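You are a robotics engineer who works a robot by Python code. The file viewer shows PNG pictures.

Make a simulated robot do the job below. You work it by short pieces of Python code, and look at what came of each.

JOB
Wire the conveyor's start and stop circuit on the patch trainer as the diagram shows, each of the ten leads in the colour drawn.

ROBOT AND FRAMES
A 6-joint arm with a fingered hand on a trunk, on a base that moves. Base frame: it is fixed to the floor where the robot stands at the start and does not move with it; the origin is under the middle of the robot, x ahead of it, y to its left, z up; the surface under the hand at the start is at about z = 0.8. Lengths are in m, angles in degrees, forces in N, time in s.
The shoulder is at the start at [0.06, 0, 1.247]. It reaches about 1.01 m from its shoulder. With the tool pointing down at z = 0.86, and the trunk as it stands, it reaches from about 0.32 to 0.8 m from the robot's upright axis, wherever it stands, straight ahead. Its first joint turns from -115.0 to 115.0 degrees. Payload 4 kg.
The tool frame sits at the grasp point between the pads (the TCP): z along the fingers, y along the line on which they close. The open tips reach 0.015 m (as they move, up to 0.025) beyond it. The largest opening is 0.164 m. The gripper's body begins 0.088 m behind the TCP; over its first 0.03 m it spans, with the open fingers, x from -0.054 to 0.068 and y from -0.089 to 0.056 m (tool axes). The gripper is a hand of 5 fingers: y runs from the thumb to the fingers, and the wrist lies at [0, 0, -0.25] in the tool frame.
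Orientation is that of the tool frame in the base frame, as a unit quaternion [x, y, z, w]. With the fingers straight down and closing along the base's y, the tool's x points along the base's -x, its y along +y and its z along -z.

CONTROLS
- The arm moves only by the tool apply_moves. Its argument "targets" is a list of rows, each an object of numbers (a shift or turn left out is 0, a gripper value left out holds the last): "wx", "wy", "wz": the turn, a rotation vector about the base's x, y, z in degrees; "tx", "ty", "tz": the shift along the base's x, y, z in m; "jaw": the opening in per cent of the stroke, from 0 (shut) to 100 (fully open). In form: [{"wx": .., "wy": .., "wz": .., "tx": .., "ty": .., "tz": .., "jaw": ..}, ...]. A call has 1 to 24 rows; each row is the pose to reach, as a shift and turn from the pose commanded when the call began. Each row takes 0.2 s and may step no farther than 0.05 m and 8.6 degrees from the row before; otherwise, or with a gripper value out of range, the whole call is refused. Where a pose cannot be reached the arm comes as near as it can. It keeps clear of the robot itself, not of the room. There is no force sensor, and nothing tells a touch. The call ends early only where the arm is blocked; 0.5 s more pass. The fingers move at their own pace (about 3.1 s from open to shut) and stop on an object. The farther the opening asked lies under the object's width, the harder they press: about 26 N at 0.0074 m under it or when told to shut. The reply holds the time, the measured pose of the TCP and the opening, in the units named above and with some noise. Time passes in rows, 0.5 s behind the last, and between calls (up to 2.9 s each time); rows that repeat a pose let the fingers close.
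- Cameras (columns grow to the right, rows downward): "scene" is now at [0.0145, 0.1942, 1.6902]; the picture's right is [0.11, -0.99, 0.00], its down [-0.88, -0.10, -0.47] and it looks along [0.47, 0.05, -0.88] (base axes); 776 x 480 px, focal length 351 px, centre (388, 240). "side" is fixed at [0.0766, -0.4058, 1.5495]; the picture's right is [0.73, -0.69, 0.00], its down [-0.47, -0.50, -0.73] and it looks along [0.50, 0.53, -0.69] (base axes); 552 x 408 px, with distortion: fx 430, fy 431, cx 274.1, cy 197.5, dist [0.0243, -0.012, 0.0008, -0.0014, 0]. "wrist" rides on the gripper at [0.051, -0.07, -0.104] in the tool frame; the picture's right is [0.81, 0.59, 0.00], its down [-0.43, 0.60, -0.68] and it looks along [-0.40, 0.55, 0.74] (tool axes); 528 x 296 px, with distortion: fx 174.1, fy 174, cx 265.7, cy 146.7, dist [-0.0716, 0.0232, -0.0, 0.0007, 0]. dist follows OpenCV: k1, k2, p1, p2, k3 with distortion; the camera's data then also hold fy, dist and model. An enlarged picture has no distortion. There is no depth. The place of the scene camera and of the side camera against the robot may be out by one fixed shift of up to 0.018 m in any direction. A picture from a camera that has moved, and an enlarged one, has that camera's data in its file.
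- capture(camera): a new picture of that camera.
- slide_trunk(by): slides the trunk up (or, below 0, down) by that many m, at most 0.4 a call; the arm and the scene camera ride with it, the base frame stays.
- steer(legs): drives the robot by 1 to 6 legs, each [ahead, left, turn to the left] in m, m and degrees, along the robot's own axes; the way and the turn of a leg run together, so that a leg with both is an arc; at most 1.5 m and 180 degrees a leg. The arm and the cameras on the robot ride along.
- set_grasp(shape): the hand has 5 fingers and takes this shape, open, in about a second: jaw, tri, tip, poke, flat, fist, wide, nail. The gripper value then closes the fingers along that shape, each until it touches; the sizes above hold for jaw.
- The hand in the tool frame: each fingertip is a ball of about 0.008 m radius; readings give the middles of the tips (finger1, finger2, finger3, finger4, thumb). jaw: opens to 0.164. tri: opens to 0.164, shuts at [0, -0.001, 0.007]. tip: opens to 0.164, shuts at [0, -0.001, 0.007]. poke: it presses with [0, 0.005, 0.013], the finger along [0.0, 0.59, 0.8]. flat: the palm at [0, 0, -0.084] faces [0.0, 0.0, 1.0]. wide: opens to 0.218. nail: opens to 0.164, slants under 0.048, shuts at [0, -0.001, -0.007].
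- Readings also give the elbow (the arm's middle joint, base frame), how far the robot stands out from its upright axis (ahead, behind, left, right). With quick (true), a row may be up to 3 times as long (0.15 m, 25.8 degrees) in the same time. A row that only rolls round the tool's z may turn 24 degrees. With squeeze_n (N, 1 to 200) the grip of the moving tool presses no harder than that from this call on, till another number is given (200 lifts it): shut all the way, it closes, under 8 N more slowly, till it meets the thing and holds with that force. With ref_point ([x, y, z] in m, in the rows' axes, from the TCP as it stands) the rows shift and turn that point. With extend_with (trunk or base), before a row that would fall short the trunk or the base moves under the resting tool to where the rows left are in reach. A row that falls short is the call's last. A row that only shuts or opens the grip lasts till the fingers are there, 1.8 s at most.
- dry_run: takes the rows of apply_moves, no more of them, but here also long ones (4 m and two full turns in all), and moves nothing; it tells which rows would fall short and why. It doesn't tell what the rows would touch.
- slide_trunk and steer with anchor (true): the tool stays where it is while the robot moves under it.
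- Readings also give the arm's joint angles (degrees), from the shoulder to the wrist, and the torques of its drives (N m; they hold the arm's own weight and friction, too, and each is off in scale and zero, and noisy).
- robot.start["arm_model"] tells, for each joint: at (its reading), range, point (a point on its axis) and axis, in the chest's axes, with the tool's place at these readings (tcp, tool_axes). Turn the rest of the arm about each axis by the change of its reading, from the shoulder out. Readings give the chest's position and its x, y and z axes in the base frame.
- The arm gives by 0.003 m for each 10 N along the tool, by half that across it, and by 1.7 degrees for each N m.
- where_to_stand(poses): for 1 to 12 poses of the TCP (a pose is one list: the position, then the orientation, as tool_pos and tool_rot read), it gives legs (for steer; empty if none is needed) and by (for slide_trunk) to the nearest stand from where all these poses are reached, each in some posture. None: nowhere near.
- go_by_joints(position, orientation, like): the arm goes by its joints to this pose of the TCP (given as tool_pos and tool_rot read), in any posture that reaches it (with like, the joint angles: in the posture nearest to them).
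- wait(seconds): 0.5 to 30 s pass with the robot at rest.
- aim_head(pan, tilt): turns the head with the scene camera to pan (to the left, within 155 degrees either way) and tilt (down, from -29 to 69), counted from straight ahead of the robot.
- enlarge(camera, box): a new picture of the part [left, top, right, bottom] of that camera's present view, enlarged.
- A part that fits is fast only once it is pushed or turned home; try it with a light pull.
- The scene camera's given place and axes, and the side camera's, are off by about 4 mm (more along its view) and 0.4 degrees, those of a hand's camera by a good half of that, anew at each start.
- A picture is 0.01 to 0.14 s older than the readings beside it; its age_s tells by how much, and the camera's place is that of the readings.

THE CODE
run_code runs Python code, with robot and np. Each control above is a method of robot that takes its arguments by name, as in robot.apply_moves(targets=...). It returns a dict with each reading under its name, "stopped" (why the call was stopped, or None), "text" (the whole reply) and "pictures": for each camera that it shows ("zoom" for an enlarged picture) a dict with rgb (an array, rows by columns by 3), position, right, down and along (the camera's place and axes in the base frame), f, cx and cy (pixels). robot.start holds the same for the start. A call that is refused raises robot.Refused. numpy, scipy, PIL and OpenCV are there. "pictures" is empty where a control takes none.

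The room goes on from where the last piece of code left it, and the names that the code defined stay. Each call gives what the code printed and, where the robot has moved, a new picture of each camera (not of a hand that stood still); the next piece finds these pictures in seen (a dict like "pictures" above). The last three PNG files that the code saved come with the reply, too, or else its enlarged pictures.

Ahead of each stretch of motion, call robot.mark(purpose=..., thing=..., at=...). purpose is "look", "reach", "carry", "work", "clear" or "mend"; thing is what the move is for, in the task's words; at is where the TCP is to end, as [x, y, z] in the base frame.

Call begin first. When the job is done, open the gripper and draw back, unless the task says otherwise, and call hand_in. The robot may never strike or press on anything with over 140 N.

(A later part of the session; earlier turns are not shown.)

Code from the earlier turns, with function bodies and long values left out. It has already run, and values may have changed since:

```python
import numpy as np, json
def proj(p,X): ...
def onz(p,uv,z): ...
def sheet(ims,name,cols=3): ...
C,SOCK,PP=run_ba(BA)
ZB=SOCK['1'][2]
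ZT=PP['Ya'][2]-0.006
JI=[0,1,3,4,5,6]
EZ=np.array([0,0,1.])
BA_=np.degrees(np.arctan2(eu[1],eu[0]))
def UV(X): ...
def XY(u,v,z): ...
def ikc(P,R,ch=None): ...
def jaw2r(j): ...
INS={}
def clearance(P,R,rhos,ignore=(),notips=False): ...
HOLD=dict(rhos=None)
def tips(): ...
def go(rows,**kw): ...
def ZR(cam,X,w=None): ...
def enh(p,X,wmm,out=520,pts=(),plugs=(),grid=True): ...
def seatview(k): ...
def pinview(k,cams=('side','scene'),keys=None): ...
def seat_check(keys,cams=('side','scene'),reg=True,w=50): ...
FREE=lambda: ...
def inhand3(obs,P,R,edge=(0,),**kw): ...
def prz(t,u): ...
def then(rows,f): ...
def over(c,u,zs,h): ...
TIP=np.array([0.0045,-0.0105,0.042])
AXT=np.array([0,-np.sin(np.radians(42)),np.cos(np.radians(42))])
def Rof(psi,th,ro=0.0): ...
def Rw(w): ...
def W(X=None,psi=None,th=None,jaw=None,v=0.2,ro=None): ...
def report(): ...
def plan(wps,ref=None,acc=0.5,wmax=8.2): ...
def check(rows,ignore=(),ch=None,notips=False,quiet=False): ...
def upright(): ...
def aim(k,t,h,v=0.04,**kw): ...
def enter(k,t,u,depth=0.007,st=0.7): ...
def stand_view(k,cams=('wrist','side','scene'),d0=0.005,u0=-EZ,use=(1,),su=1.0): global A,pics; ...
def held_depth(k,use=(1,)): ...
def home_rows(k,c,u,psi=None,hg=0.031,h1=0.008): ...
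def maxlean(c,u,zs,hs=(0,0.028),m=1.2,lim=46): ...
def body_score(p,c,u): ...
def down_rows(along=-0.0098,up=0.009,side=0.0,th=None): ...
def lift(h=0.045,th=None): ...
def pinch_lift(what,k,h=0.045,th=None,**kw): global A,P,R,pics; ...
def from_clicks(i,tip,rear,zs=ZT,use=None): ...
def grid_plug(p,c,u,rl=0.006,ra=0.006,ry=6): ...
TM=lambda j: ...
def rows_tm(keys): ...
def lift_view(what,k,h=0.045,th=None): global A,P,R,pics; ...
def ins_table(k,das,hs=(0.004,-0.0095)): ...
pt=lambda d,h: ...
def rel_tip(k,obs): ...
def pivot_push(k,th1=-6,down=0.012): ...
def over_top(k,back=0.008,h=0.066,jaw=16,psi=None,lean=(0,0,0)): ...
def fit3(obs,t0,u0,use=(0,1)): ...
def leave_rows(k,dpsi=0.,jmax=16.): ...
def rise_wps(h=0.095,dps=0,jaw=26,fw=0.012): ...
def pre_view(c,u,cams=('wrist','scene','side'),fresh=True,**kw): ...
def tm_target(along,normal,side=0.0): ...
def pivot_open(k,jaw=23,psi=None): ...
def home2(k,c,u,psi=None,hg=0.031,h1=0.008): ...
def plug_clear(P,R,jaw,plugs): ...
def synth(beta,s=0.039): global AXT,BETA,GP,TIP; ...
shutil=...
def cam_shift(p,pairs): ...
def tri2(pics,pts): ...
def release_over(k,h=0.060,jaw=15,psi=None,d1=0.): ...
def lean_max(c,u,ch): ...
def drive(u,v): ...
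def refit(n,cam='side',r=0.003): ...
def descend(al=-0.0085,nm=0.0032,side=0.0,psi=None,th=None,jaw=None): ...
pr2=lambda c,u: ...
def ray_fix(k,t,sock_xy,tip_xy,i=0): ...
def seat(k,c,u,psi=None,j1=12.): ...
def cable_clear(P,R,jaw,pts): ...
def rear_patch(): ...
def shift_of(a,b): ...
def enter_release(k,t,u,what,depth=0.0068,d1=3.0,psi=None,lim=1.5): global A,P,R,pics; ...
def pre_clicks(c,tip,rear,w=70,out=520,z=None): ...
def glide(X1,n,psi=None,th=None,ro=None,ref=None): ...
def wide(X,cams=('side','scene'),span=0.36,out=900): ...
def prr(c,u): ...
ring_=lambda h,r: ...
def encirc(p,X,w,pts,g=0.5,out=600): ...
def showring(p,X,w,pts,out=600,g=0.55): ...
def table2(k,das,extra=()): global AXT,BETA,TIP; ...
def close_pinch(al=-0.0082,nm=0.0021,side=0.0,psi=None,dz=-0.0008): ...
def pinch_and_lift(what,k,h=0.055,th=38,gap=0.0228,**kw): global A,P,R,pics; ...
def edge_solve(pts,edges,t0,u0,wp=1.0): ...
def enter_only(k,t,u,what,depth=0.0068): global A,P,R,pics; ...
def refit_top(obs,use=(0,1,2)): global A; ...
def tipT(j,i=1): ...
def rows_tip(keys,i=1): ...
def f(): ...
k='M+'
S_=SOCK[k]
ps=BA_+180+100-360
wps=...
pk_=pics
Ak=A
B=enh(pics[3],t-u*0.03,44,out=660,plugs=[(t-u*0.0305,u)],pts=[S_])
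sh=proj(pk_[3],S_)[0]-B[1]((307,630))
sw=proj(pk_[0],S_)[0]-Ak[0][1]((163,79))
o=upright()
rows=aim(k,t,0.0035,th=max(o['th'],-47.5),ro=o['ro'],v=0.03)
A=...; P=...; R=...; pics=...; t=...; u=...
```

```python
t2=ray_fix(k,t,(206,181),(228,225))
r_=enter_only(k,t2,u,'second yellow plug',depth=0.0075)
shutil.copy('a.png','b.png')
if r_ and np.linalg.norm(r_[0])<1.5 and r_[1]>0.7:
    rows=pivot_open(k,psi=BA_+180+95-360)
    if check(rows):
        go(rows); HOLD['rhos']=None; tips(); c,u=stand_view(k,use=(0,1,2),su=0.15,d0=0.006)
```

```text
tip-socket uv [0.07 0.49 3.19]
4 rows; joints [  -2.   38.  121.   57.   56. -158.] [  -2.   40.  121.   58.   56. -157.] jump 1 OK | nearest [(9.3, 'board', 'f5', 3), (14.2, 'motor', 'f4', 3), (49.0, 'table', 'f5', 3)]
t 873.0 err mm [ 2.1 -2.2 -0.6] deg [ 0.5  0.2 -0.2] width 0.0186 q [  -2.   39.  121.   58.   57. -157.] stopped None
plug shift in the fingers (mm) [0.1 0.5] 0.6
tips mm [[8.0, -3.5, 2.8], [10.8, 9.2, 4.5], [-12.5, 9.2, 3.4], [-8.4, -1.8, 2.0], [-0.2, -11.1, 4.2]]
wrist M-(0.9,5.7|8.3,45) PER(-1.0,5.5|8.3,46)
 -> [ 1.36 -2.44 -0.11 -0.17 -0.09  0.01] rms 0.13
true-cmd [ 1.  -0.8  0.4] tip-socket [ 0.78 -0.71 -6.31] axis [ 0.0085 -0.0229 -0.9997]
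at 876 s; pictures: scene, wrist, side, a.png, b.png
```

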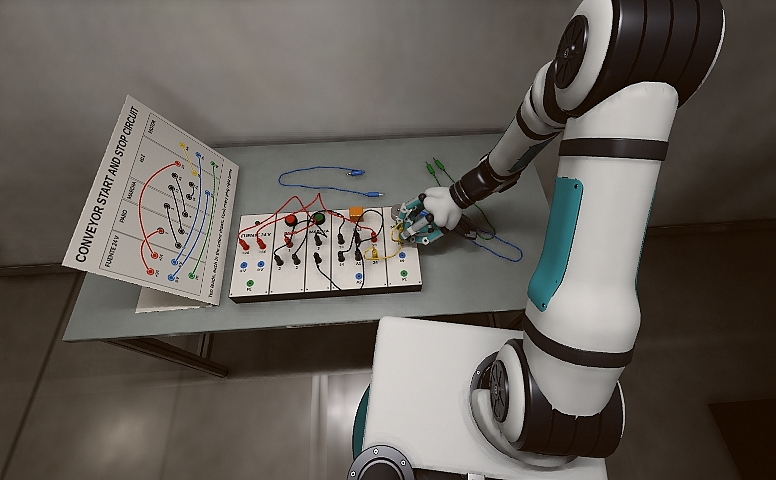

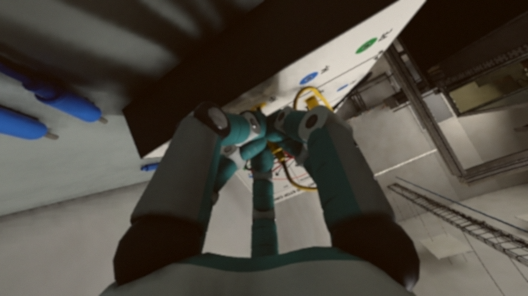

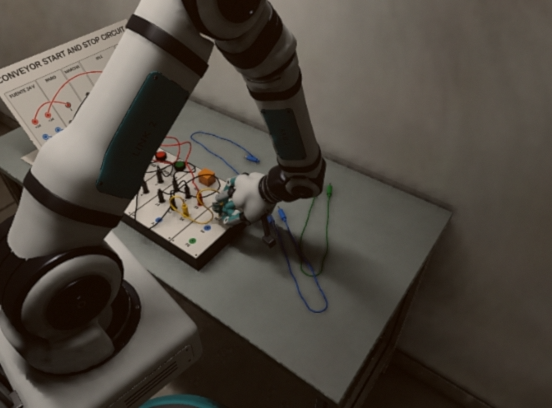

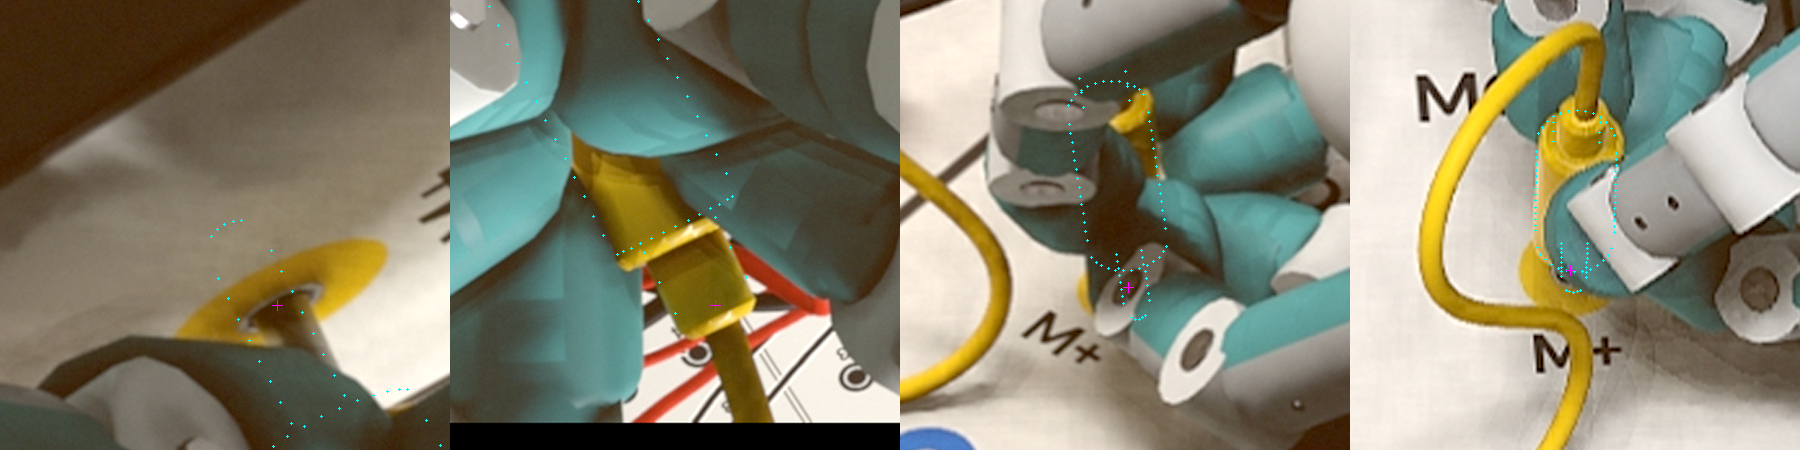

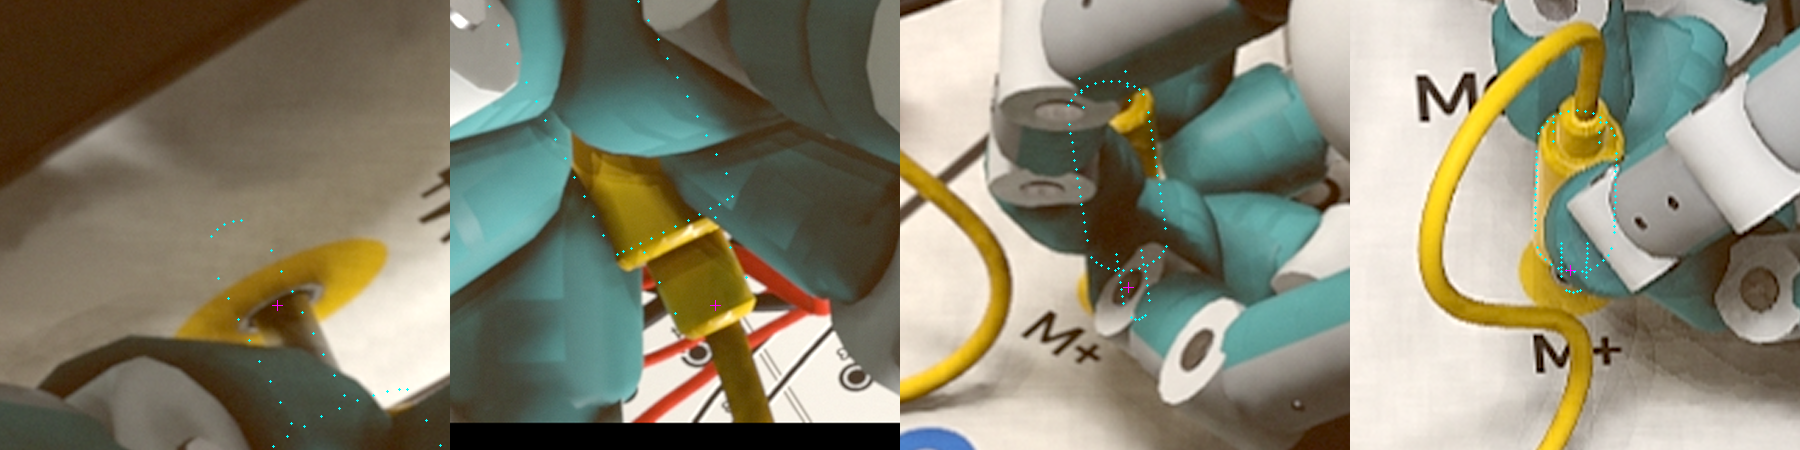

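```python
rows=pivot_open(k,psi=BA_+180+95-360)
if check(rows):
    go(rows); HOLD['rhos']=None; tips(); c,u=stand_view(k,use=(0,1,2),su=0.15,d0=0.006)
```

```text
14 rows; joints [ -29.   24.  123.    0.   28. -153.] [ -5.  36. 127.  55.  50. -76.] jump 17 OK | nearest [(11.3, 'board', 'f5tip', 0), (14.0, 'motor', 'f4', 12), (26.3, 'plug 23', 'f3', 13)]
t 881.7 err mm [ 2.2 -1.4 -2.6] deg [ 0.  -0.1 -0.2] width 0.0374 q [-29.  24. 127.   0.  29. -77.] stopped None
tips mm [[24.9, -7.5, 5.5], [15.7, 22.4, 7.6], [-15.4, 20.7, 7.1], [-24.7, -7.9, 7.8], [-0.1, -26.9, 7.0]]
depth 7.1 axis [-0.018 -0.056 -0.998] [45, 54, 51] 0.2
at 882 s; pictures: scene, wrist, side, a.png
```

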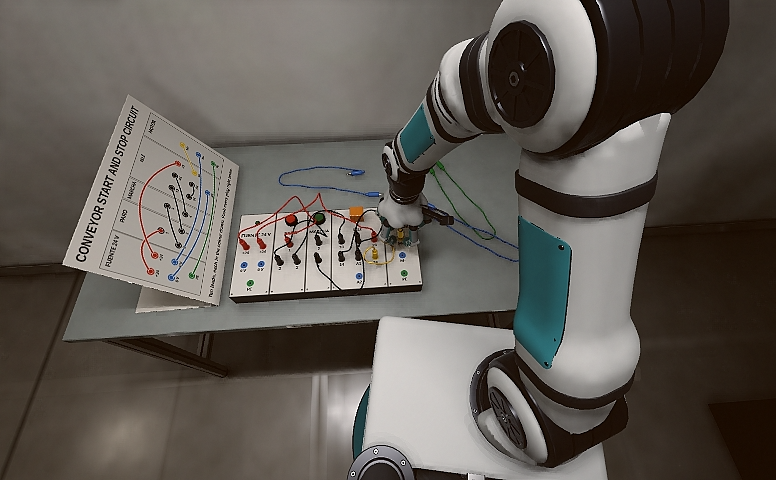

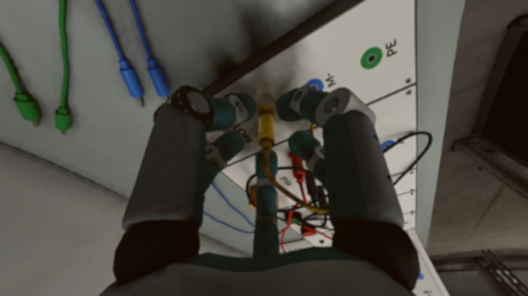

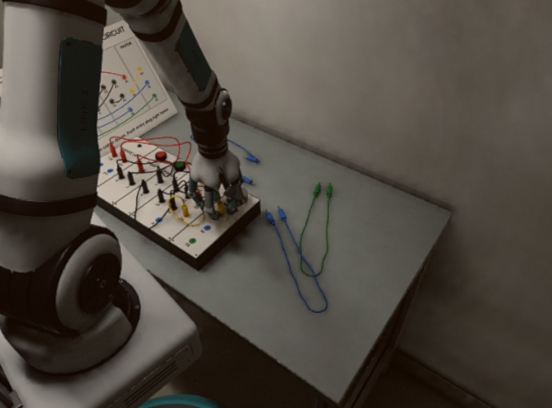

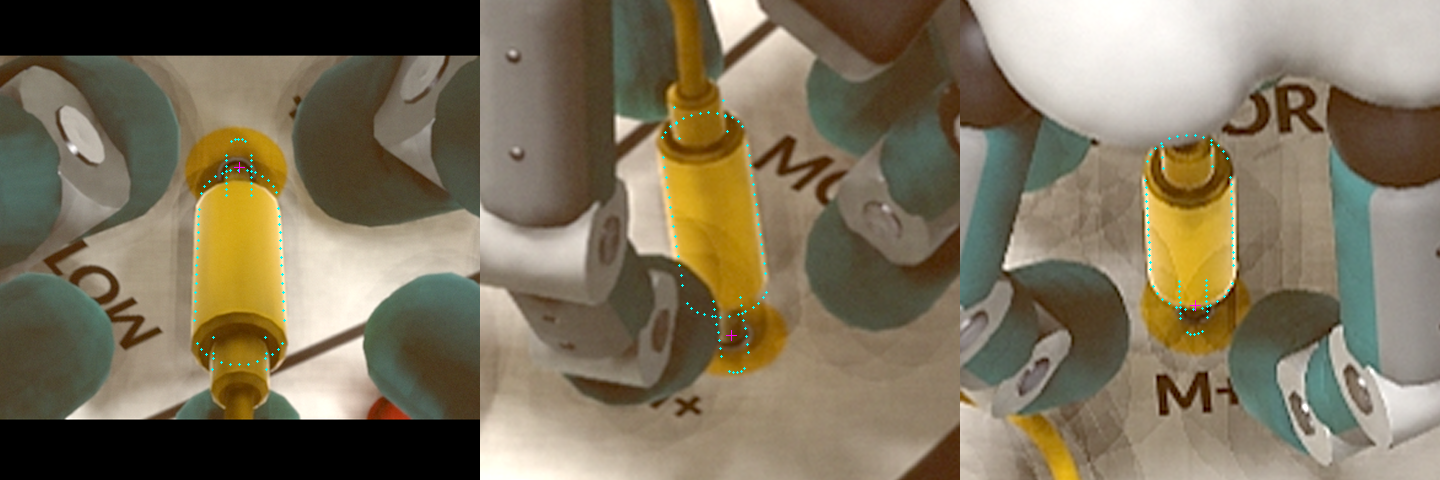

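```python
rows=home2(k,c,u,h1=0.0075)
if check(rows):
    go(rows,squeeze_n=200); tips(); r_=seatview(k); shutil.copy('a.png','b.png')
    wide(XY(0.58,0.05,ZT),span=0.5)
```

```text
12 rows; joints [-29.  24. 126.   0.  26. -76.] [-29.  28. 127.   0.  29. -76.] jump 1 OK | nearest [(-1.8, 'board', 'f1tip', 11), (9.3, 'motor', 'f4', 11), (21.1, 'plug 23', 'f3', 11)]
t 884.9 err mm [ 2.3 -0.7 10.5] deg [ 0.2 -0.4 -0.1] width 0.0068 q [-29.  26. 127.   0.  27. -77.] stopped None
tips mm [[9.8, -2.2, 5.4], [6.6, 8.0, 6.2], [-5.9, 10.6, 8.1], [-9.6, -3.4, 6.9], [0.2, -10.6, 6.3]]
tips over socket [[-9.4, -2.9, 19.4], [-7.0, 7.5, 18.7], [5.2, 11.2, 16.9], [10.1, -2.4, 18.1], [0.9, -10.4, 18.5]]
at 885 s; pictures: scene, wrist, side, a.png, b.png, w.png
```

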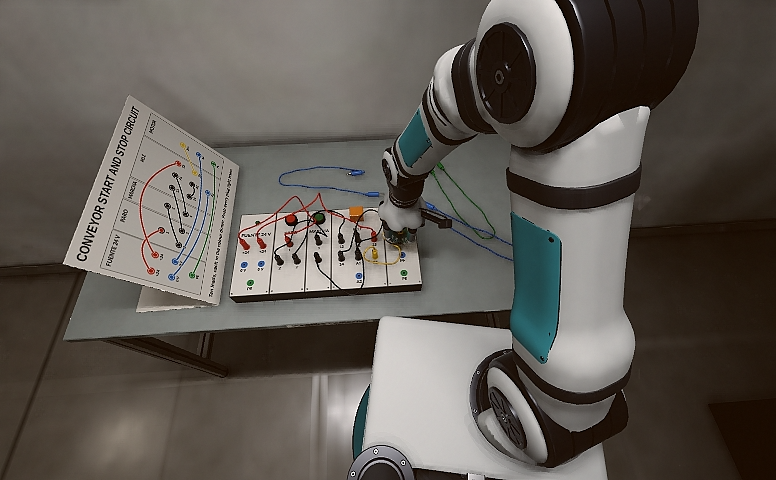

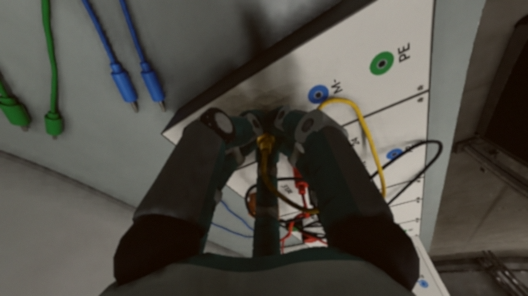

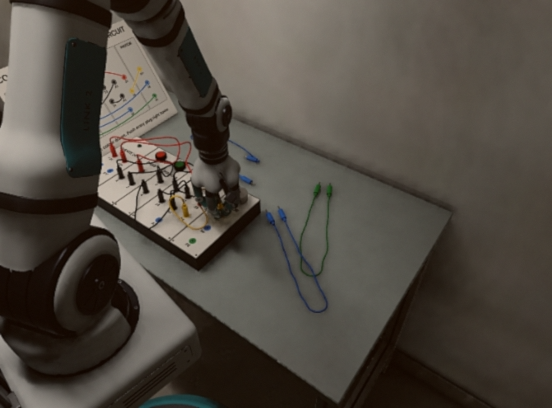

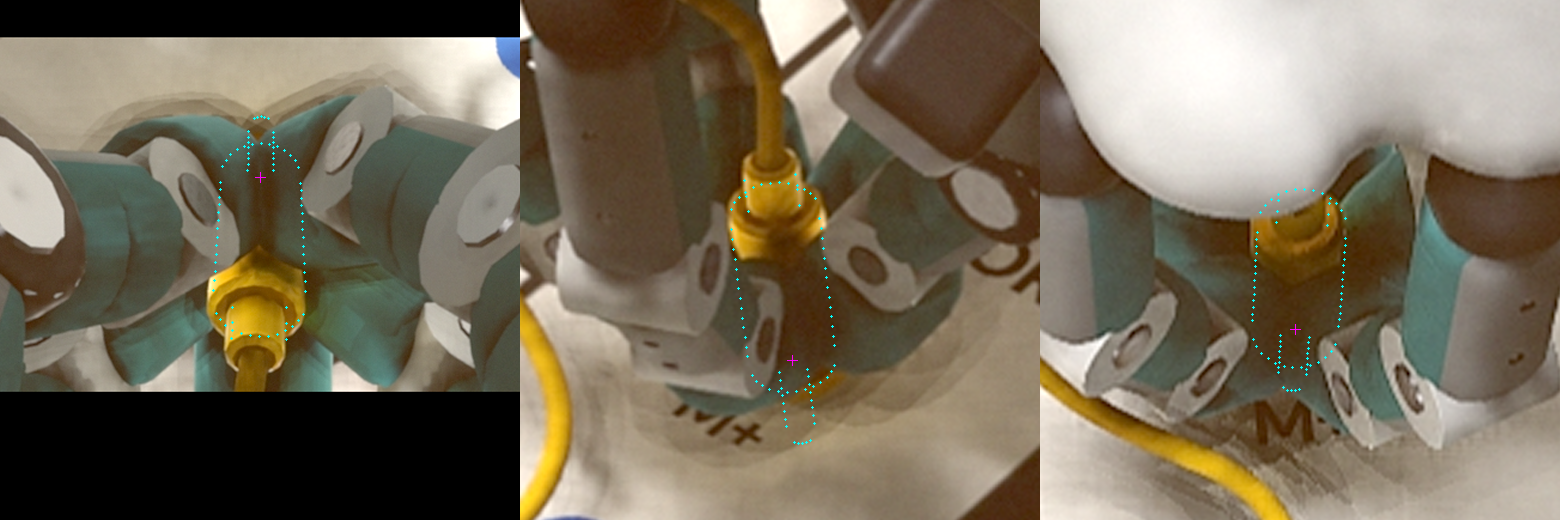

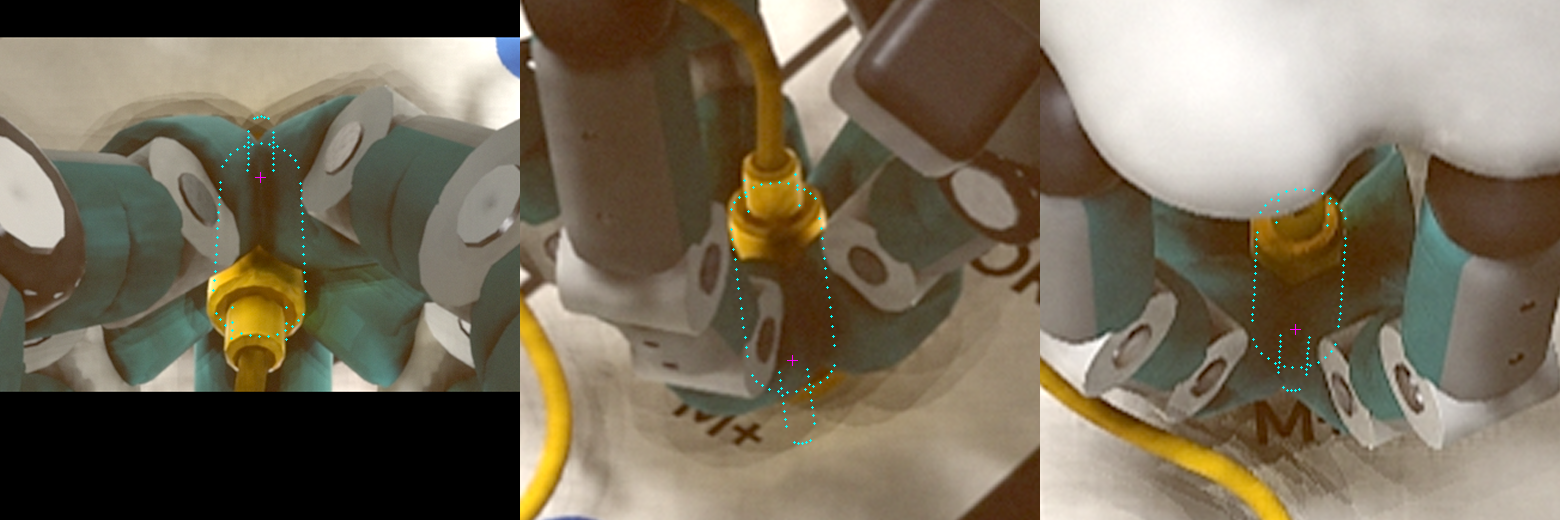

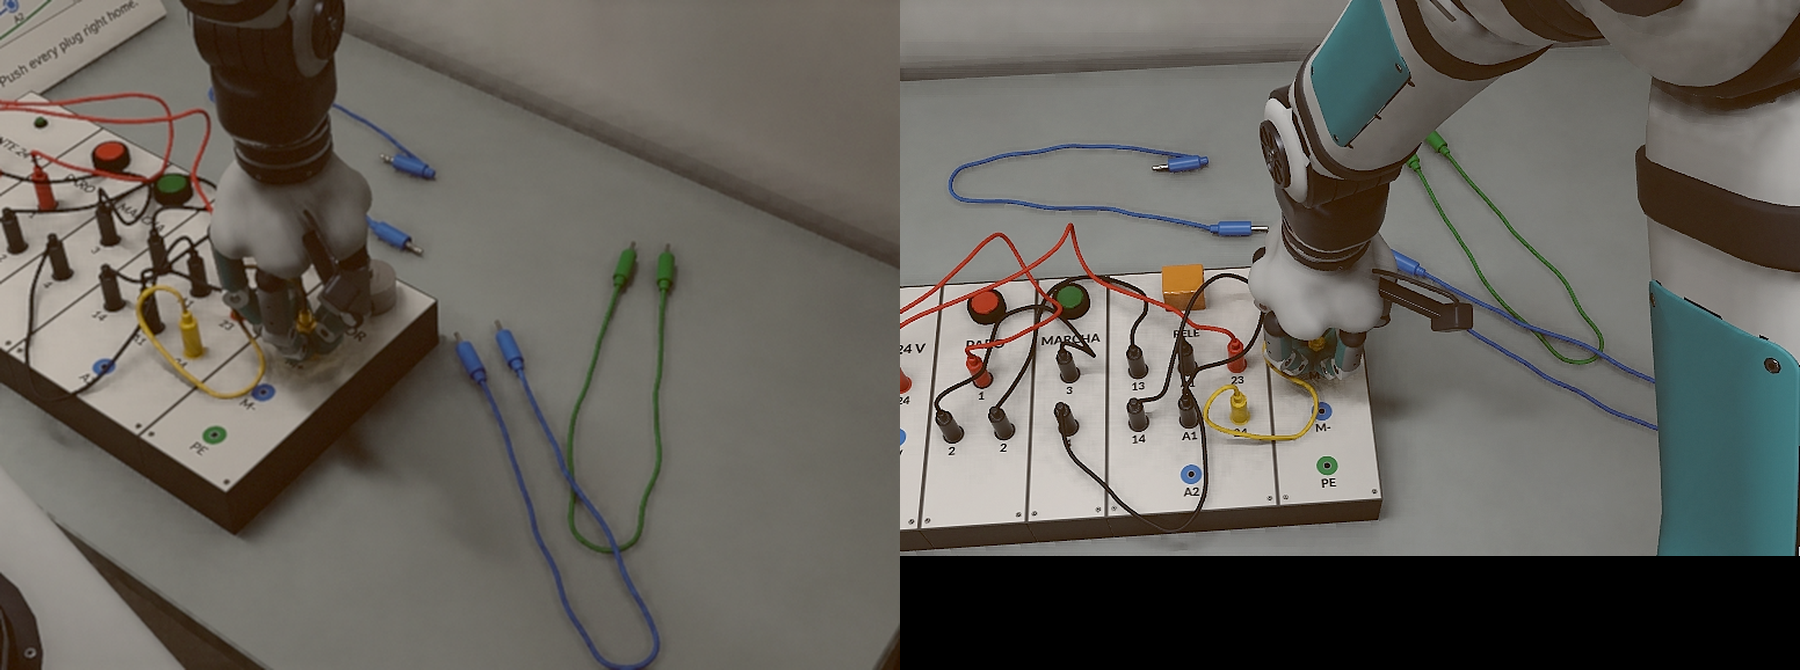

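```python
X=XY(0.718,0.205,ZT+0.006); pics=[ZR('scene',X),ZR('side',X)]; A=[enh(p,X,130,out=800) for p in pics]; sheet([a[0] for a in A],'a.png')
table2('M-',(80,90,100,110),('M+',)); table2('0R',(-30,-20,-10,0,10))
```

```text
== M- with ('M+',)
80 [(7.9, 'board', 'f5tip'), (20.9, 'plug M+', 'f3'), (52.2, 'plug 24', 'f2tip')] 10.7 [[140, 81, 48, -168], [141, 72, 33, -147], [139, 40, 23, -104], [132, 0, 29, -57]]
90 [(7.9, 'board', 'f5tip'), (19.2, 'plug M+', 'f3'), (53.9, 'plug 24', 'f3tip')] 5.9 [[134, 69, 51, -164], [137, 61, 36, -146], [137, 37, 26, -112], [133, 0, 29, -67]]
100 [(7.9, 'board', 'f5tip'), (16.8, 'plug M+', 'f4'), (46.8, 'motor', 'f4')] 2.7 [[129, 59, 54, -161], [133, 53, 40, -146], [135, 33, 30, -118], [133, 0, 28, -77]]
110 [(7.9, 'board', 'f5tip'), (9.9, 'plug M+', 'f4'), (36.7, 'motor', 'f4')] 1.9 [[123, 50, 58, -160], [130, 45, 44, -148], [133, 30, 32, -125], [134, 0, 28, -87]]
== 0R with ()
-30 [(6.6, 'board', 'f5'), (10.3, 'card', 'cam'), (22.5, 'plug 2L', 'f3tip')] 2.3 [[87, -52, 65, 138], [92, -40, 53, 124], [93, -22, 46, 105], [92, 0, 46, 82]]
-20 [(6.6, 'board', 'f5'), (20.8, 'plug 2L', 'f3'), (26.7, 'card', 'cam')] 5.2 [[95, -60, 58, 138], [97, -45, 47, 120], [96, -23, 43, 96], [91, 0, 47, 72]]
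-10 [(6.6, 'board', 'f5'), (19.0, 'plug 2L', 'f3'), (34.6, 'plug 24R', 'f2tip')] 9.4 [[103, -70, 51, 139], [102, -51, 41, 117], [98, -24, 39, 87], [91, 0, 47, 62]]
0 [(6.6, 'board', 'f5'), (17.3, 'plug 2L', 'f3'), (36.2, 'plug 24R', 'f3tip')] 4.6 [[110, -81, 45, 143], [107, -57, 34, 114], [100, -23, 35, 77], [90, 0, 47, 52]]
10 [(6.6, 'board', 'f5'), (15.6, 'plug 2L', 'f4'), (34.3, 'plug 24R', 'f3tip')] 1.2 [[116, -95, 40, 147], [111, -64, 28, 111], [102, -22, 32, 66], [89, 0, 47, 42]]
at 885 s; pictures: a.png
```

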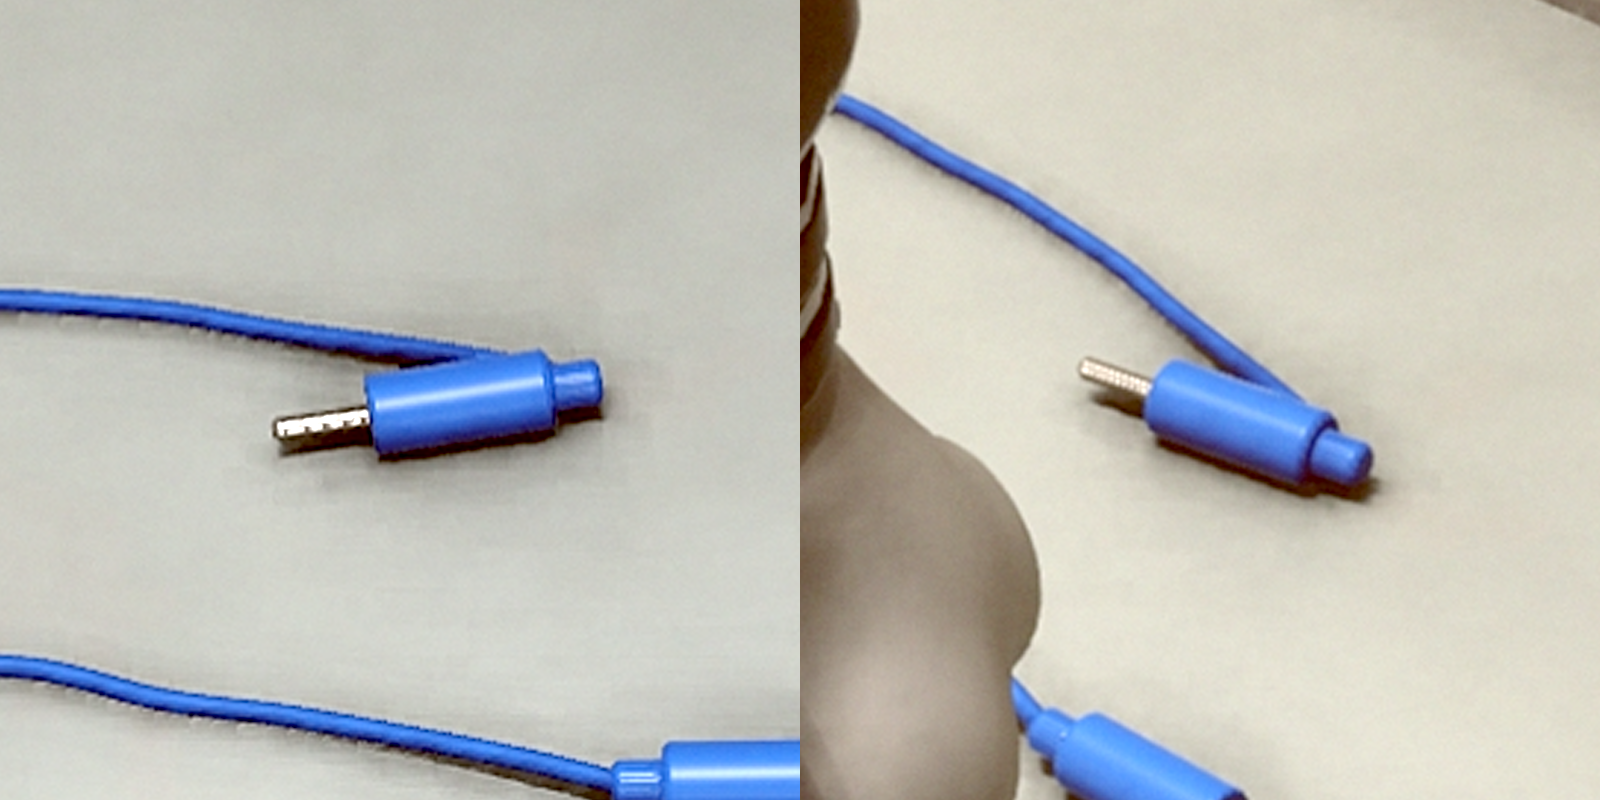

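```python
cB,uB=from_clicks(0,(273,431),(601,381),use=(0,1))
cabB=[onz(pics[0],A[0][1](q),ZT+z) for q,z in (((470,354),0.005),((330,338),0.003),((180,312),0.002),((0,298),0.002))]
c,u=cB,uB; ps=np.degrees(np.arctan2(u[1],u[0]))-360
R_=Rof(ps,44); Pm=c-u*0.0085+EZ*0.002-R_@TM(23); print(clearance(Pm,R_,[jaw2r(23)]*5,ignore=('table',))[:2],cable_clear(Pm,R_,23,cabB),np.round(ikc(Pm,R_)))
r1=leave_rows('M+',0,16)
rows=then(r1,lambda:plan(rise_wps(h=0.11,jaw=23,fw=0)+[W(XY(0.58,0.11,ZB+0.115),psi=-150,th=6,v=0.2),W(XY(0.70,0.165,ZT+0.09),psi=ps+15,th=36,v=0.2),W(over(c,u,ZT,0.028),psi=ps,th=44,v=0.1)]))
check(rows)
for w in rows[9::2]: print(np.round(UV(w['P'])-[0,0,ZB],3),round(w['psi']),round(w['th']),np.round(ikc(w['P'],Rw(w))[JI]).astype(int))
```

```text
[0.717  0.1954 0.8035] 97.4 [69, 65] 0.162
[(np.float64(70.9), 'wall', 'wrist'), (np.float64(85.2), 'board', 'f4')] {'f2tip': -1.6} [-16.  68.   0.  66.  52.  61.  56.]
34 rows; joints [-29.  14.  66.  -2.  26. -76.] [-16.  65. 126.  52.  74.  58.] jump 8 OK | nearest [(2.7, 'board', 'f1tip', 0), (9.6, 'motor', 'f4', 3), (19.5, 'plug 24', 'f2', 3)]
[0.481 0.092 0.119] -82 0 [-29  15 124  -1  41 -69]
[0.498 0.092 0.12 ] -98 1 [-29  17 121  -2  43 -52]
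[0.516 0.094 0.121] -114 3 [-28  20 116  -2  46 -36]
[0.535 0.097 0.122] -130 4 [-28  23 112  -2  49 -21]
[0.554 0.102 0.123] -145 5 [-27  27 106  -1  53  -7]
[0.575 0.108 0.123] -161 8 [-27  31  99   1  58   7]
[0.598 0.119 0.118] -176 12 [-26  37  91   5  64  19]
[0.621 0.132 0.11 ] -191 17 [-24  43  82  10  69  30]
[0.645 0.146 0.1  ] -206 22 [-22  49  74  17  73  41]
[0.669 0.161 0.085] -221 29 [-20  55  68  26  74  49]
[0.692 0.176 0.066] -235 35 [-18  59  66  36  71  56]
[0.708 0.19  0.035] -246 41 [-17  62  67  45  66  58]
[0.717 0.199 0.008] -252 44 [-16  65  67  52  62  57]
at 885 s; pictures: none, as the robot has not moved
```

```python
robot.mark(purpose='clear',thing='yellow plug in socket M+',at=[float(x) for x in rows[8]['P']]); go(rows[:10]); INS['M+']=1
robot.mark(purpose='reach',thing='blue plug behind the board',at=[float(x) for x in rows[-1]['P']]); go(rows[10:]); tips()
seat_check(['M+','24']); shutil.copy('a.png','b.png')
c2,u2=pre_view(c,u,fresh=False,ry=4)
```

```text
t 887.7 err mm [ 1.8 -1.3 -1.3] deg [-0.   0.1 -0.2] width 0.0374 q [-29.  14. 125.  -0.  42. -69.] stopped None
t 893.1 err mm [ 1.7 -2.6 -2. ] deg [-0.4  0.4  0.2] width 0.0376 q [-16.  64.  68.  51.  62.  57.] stopped None
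tips mm [[24.2, -7.6, 5.3], [16.6, 20.6, 6.8], [-15.9, 21.7, 7.3], [-26.7, -8.3, 5.6], [-0.6, -26.1, 6.6]]
true-cmd [ 2.2 -4.9  0.7] plug moved [-0.7 -2.7 -0. ] 0.0 score 4.48 | tips along/left/normal [[-9.5, -18.5, 28.4], [-10.0, 14.0, 27.6]] heights [34.4 33.6]
at 893 s; pictures: scene, wrist, side, b.png, a.png
```

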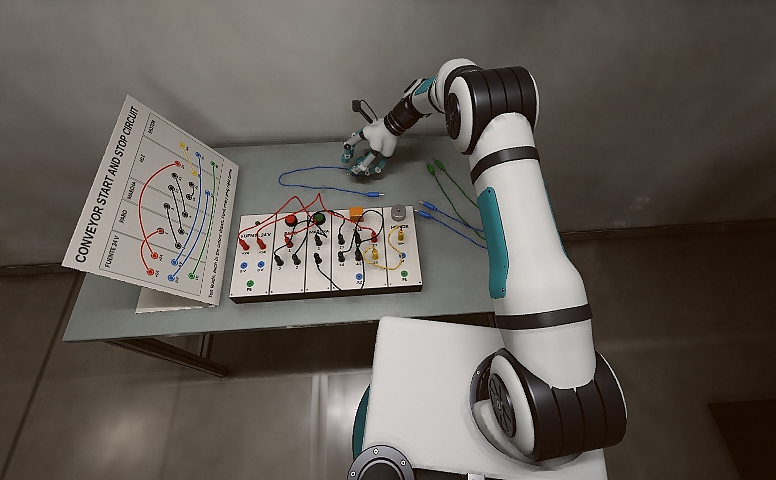

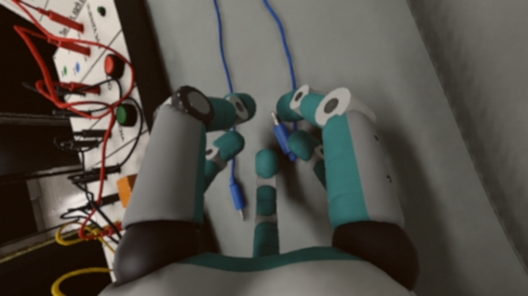

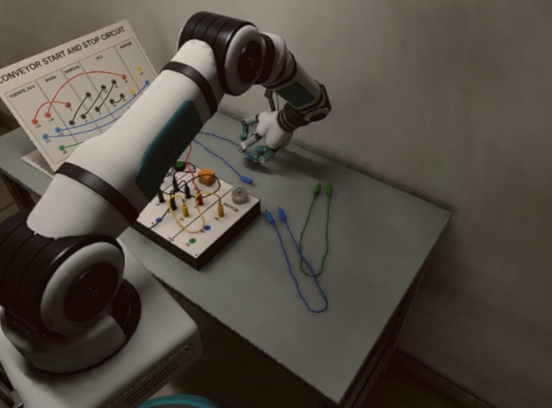

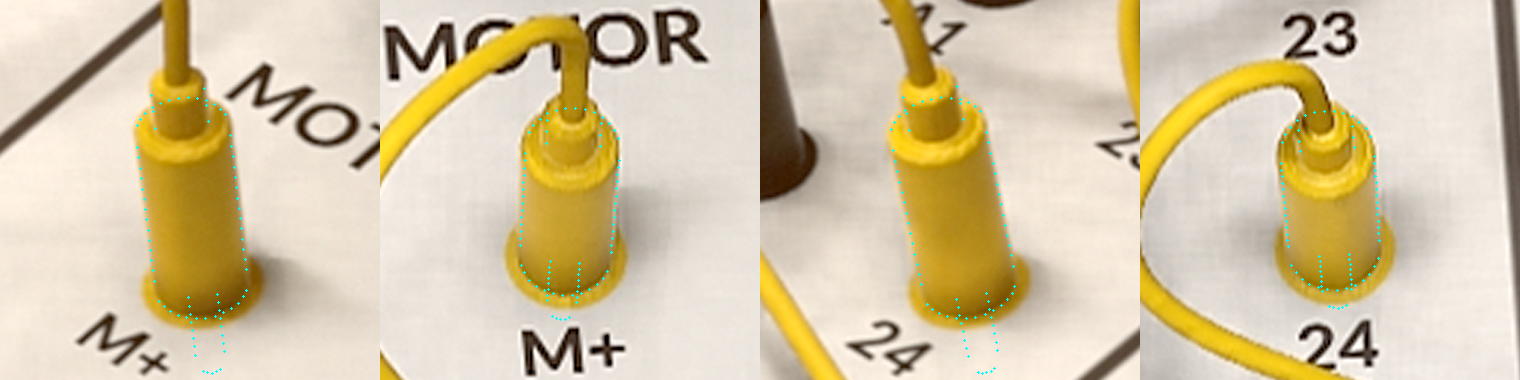

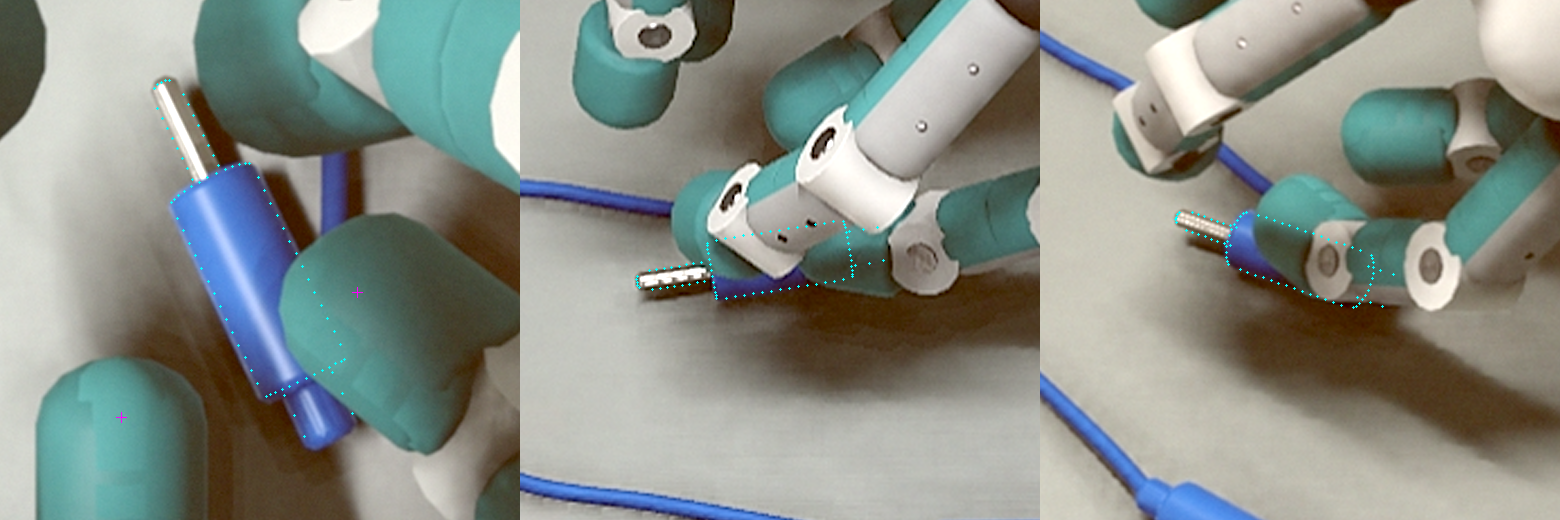

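```python
rows=descend(al=-0.0092,nm=0.003,side=-0.0008)
if check(rows):
    go(rows); tips(); c2,u2=pre_view(c2,u2,ry=2)
```

```text
4 rows; joints [-16.  65.  67.  52.  61.  55.] [-16.  67.  68.  53.  61.  56.] jump 1 OK | nearest [(-0.7, 'table', 'f2tip', 3), (71.8, 'wall', 'wrist', 0), (83.6, 'board', 'f4', 3)]
t 894.2 err mm [ 0.4 -2.2 -1.5] deg [-0.4  0.2  0.2] width 0.0376 q [-16.  67.  67.  52.  61.  56.] stopped None
tips mm [[24.2, -7.6, 5.3], [16.6, 21.4, 5.7], [-15.4, 21.2, 6.4], [-26.7, -8.3, 5.6], [-0.6, -26.1, 6.6]]
true-cmd [ 0.9 -2.5  0.2] plug moved [-0.6  2.6  0. ] 0.5 score 4.73 | tips along/left/normal [[-10.4, -16.2, 3.2], [-9.6, 15.8, 3.0]] heights [9.2 9. ]
at 894 s; pictures: scene, wrist, side, a.png
```

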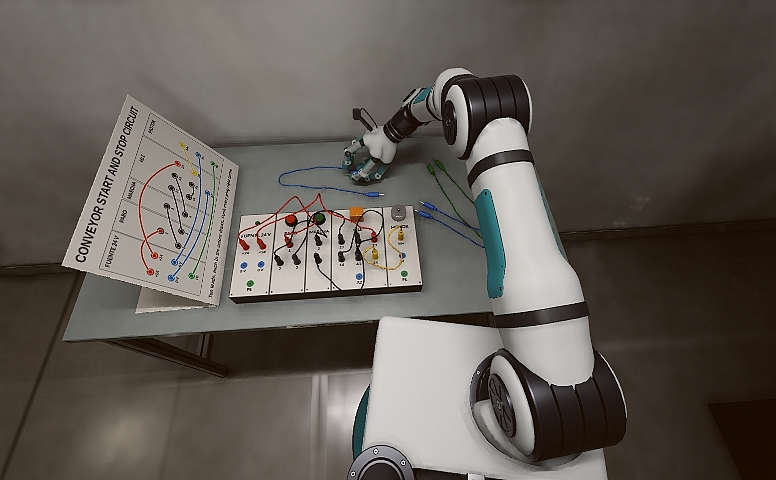

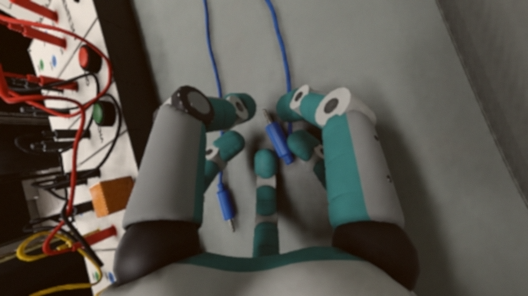

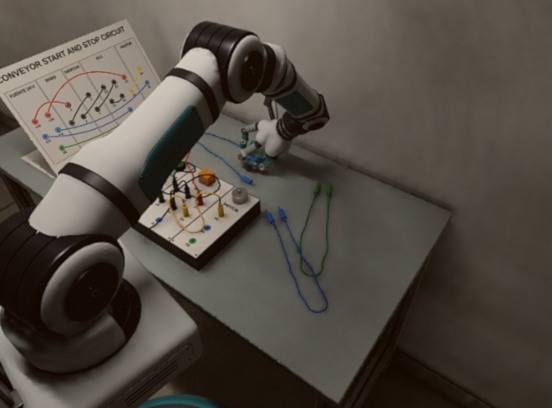

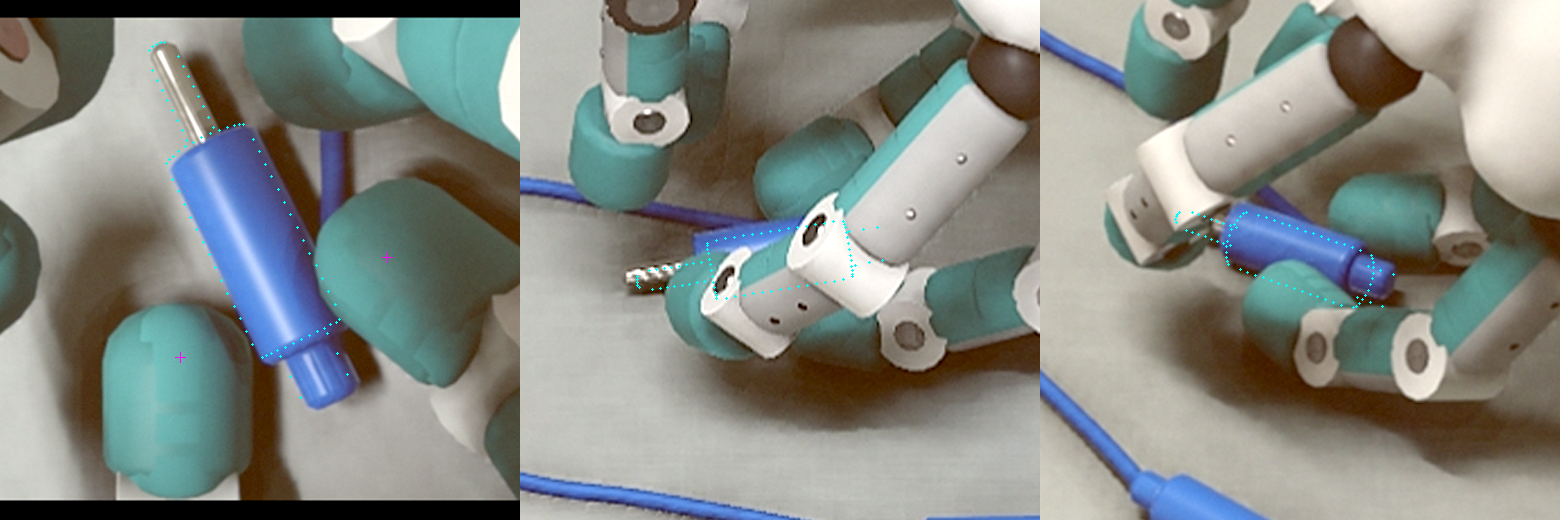

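```python
pinch_and_lift('blue plug','0R',h=0.05,side=-0.0006,al=-0.009,nm=0.0019,dz=-0.002)
```

```text
6 rows; joints [-16.  68.  66.  53.  61.  54.] [-16.  69.  67.  53.  61.  55.] jump 1 OK | nearest [(-3.9, 'table', 'f2tip', 4), (71.2, 'wall', 'wrist', 4), (85.9, 'board', 'f4', 0)]
t 895.9 err mm [ 1.4 -1.8 -0.4] deg [-0.5  0.1  0.2] width 0.025 q [-16.  68.  66.  52.  61.  55.] stopped None
tips mm [[8.8, -3.5, 0.5], [12.1, 6.7, 3.5], [-12.3, 7.6, 3.0], [-9.0, -4.0, 1.8], [0.7, -12.6, 3.2]]
tips mm [[8.8, -3.5, 0.5], [12.1, 6.7, 3.5], [-12.3, 7.6, 3.0], [-9.0, -4.0, 1.8], [0.7, -12.6, 3.2]]
t 897.3 err mm [ 2.1 -1.4 -1.6] deg [-0.3 -0.  -0.1] width 0.0198 q [-18.  60.  71.  46.  59.  62.] stopped None
tips mm [[8.3, -3.4, 2.5], [12.2, 9.2, 3.1], [-11.8, 8.3, 3.8], [-7.7, -3.3, 0.5], [-0.1, -12.3, 4.1]]
at 898 s; pictures: scene, wrist, side, a.png
```

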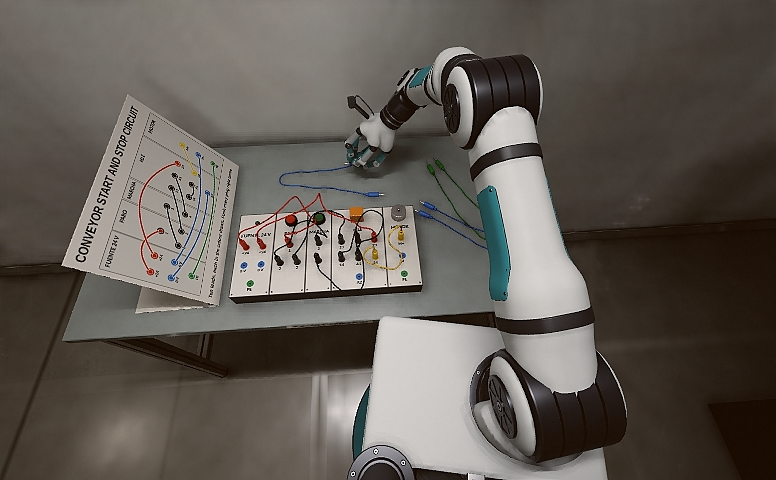

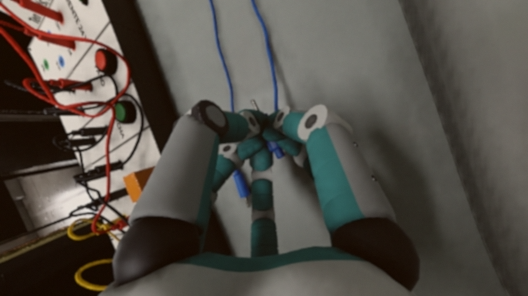

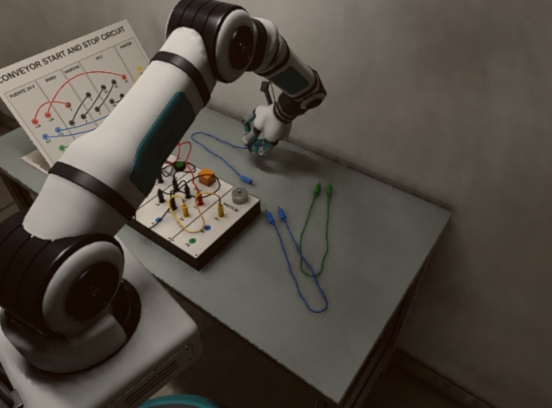

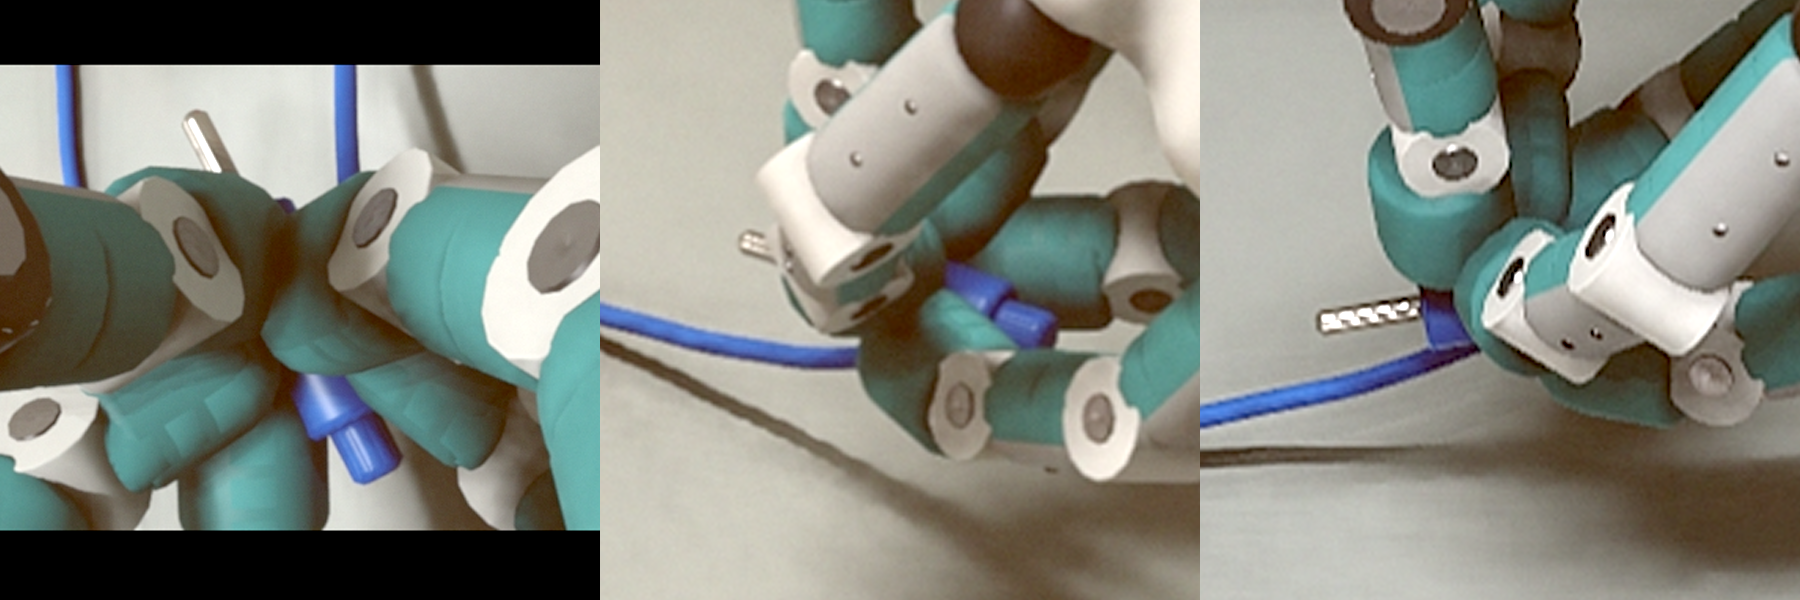

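```python
t,u=inhand3([(0,(192,112),0),(0,(378,472),0.053),(2,(117,322),0),(1,(139,242),0)],P,R,edge=(),beta=(49,3),sp=(0.040,0.002),ax=(0,0.1))
RE=TIP-AXT*0.053
k='0R'; S_=SOCK[k]; o=upright(); o['th']=max(o['th'],-47.5); o['ro']*=0.5; ps=BA_+180-11-360
wps=[W(XY(0.665,0.275,ZB+0.07),psi=-232,th=4,v=0.15),
     W(XY(0.565,0.365,ZB+0.135),psi=-203,th=-30,v=0.17),
     W(XY(0.45,0.42,ZB+0.11),psi=ps,th=o['th']+2,ro=o['ro'],v=0.14),
     W(XY(0.423,0.427,ZB+0.055),th=o['th'],v=0.1),
     W(S_+EZ*0.012,v=0.06)]
rows=plan(wps,ref=TIP)
if check(rows):
    robot.mark(purpose='carry',thing='blue plug to the inner 0 V socket',at=[float(x) for x in rows[-1]['P']])
    go(rows); tips()
    A,pics,P,R,t,u=pinview(k,keys=FREE(),cams=('side',))
    wide(XY(0.52,0.3,ZB+0.0),span=0.5)
```

```text
tip [ -0.5 -20.2  30.9] axis [-0.013 -0.753  0.658] beta 48.9 pinch from tip 39.9 off axis 1.6 thumb behind tip 23.6 [ 0.31  0.53  0.03  0.05 -0.51  0.27 -0.01 -0.36  0.03 -0.06 -0.03 -0.01 -0.01]
23 rows; joints [-84.  32.  70. -69.  52.  66.] [-20.  58. 105.  39.  61. 139.] jump 9 OK | nearest [(23.5, 'board', 'f5', 22), (24.6, 'plug 2L', 'f3tip', 22), (37.1, 'plug 24R', 'f2tip', 22)]
t 903.1 err mm [-0.5 -0.5 -0.7] deg [-0.1 -0.  -0.1] width 0.0126 q [-84.  44. 103. -68.  52. 138.] stopped None
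tips mm [[6.8, -2.4, 2.1], [10.8, 9.8, 5.9], [-10.9, 9.1, 5.7], [-7.3, -1.7, 1.9], [1.1, -10.8, 4.9]]
wrist 0L(3.2,-1.9|8.3,48) 0R(3.2,-3.0|8.3,48) PEL(1.9,-2.8|8.2,48)
 -> [ 0.83 -2.56 -0.15  0.07  0.08  0.05] rms 0.33
true-cmd [ 0.4 -0.3 -0.2] tip-socket [ 0.47 -0.45 11.85] axis [-0.0231 -0.0086 -0.9997]
at 903 s; pictures: scene, wrist, side, a.png, w.png
```

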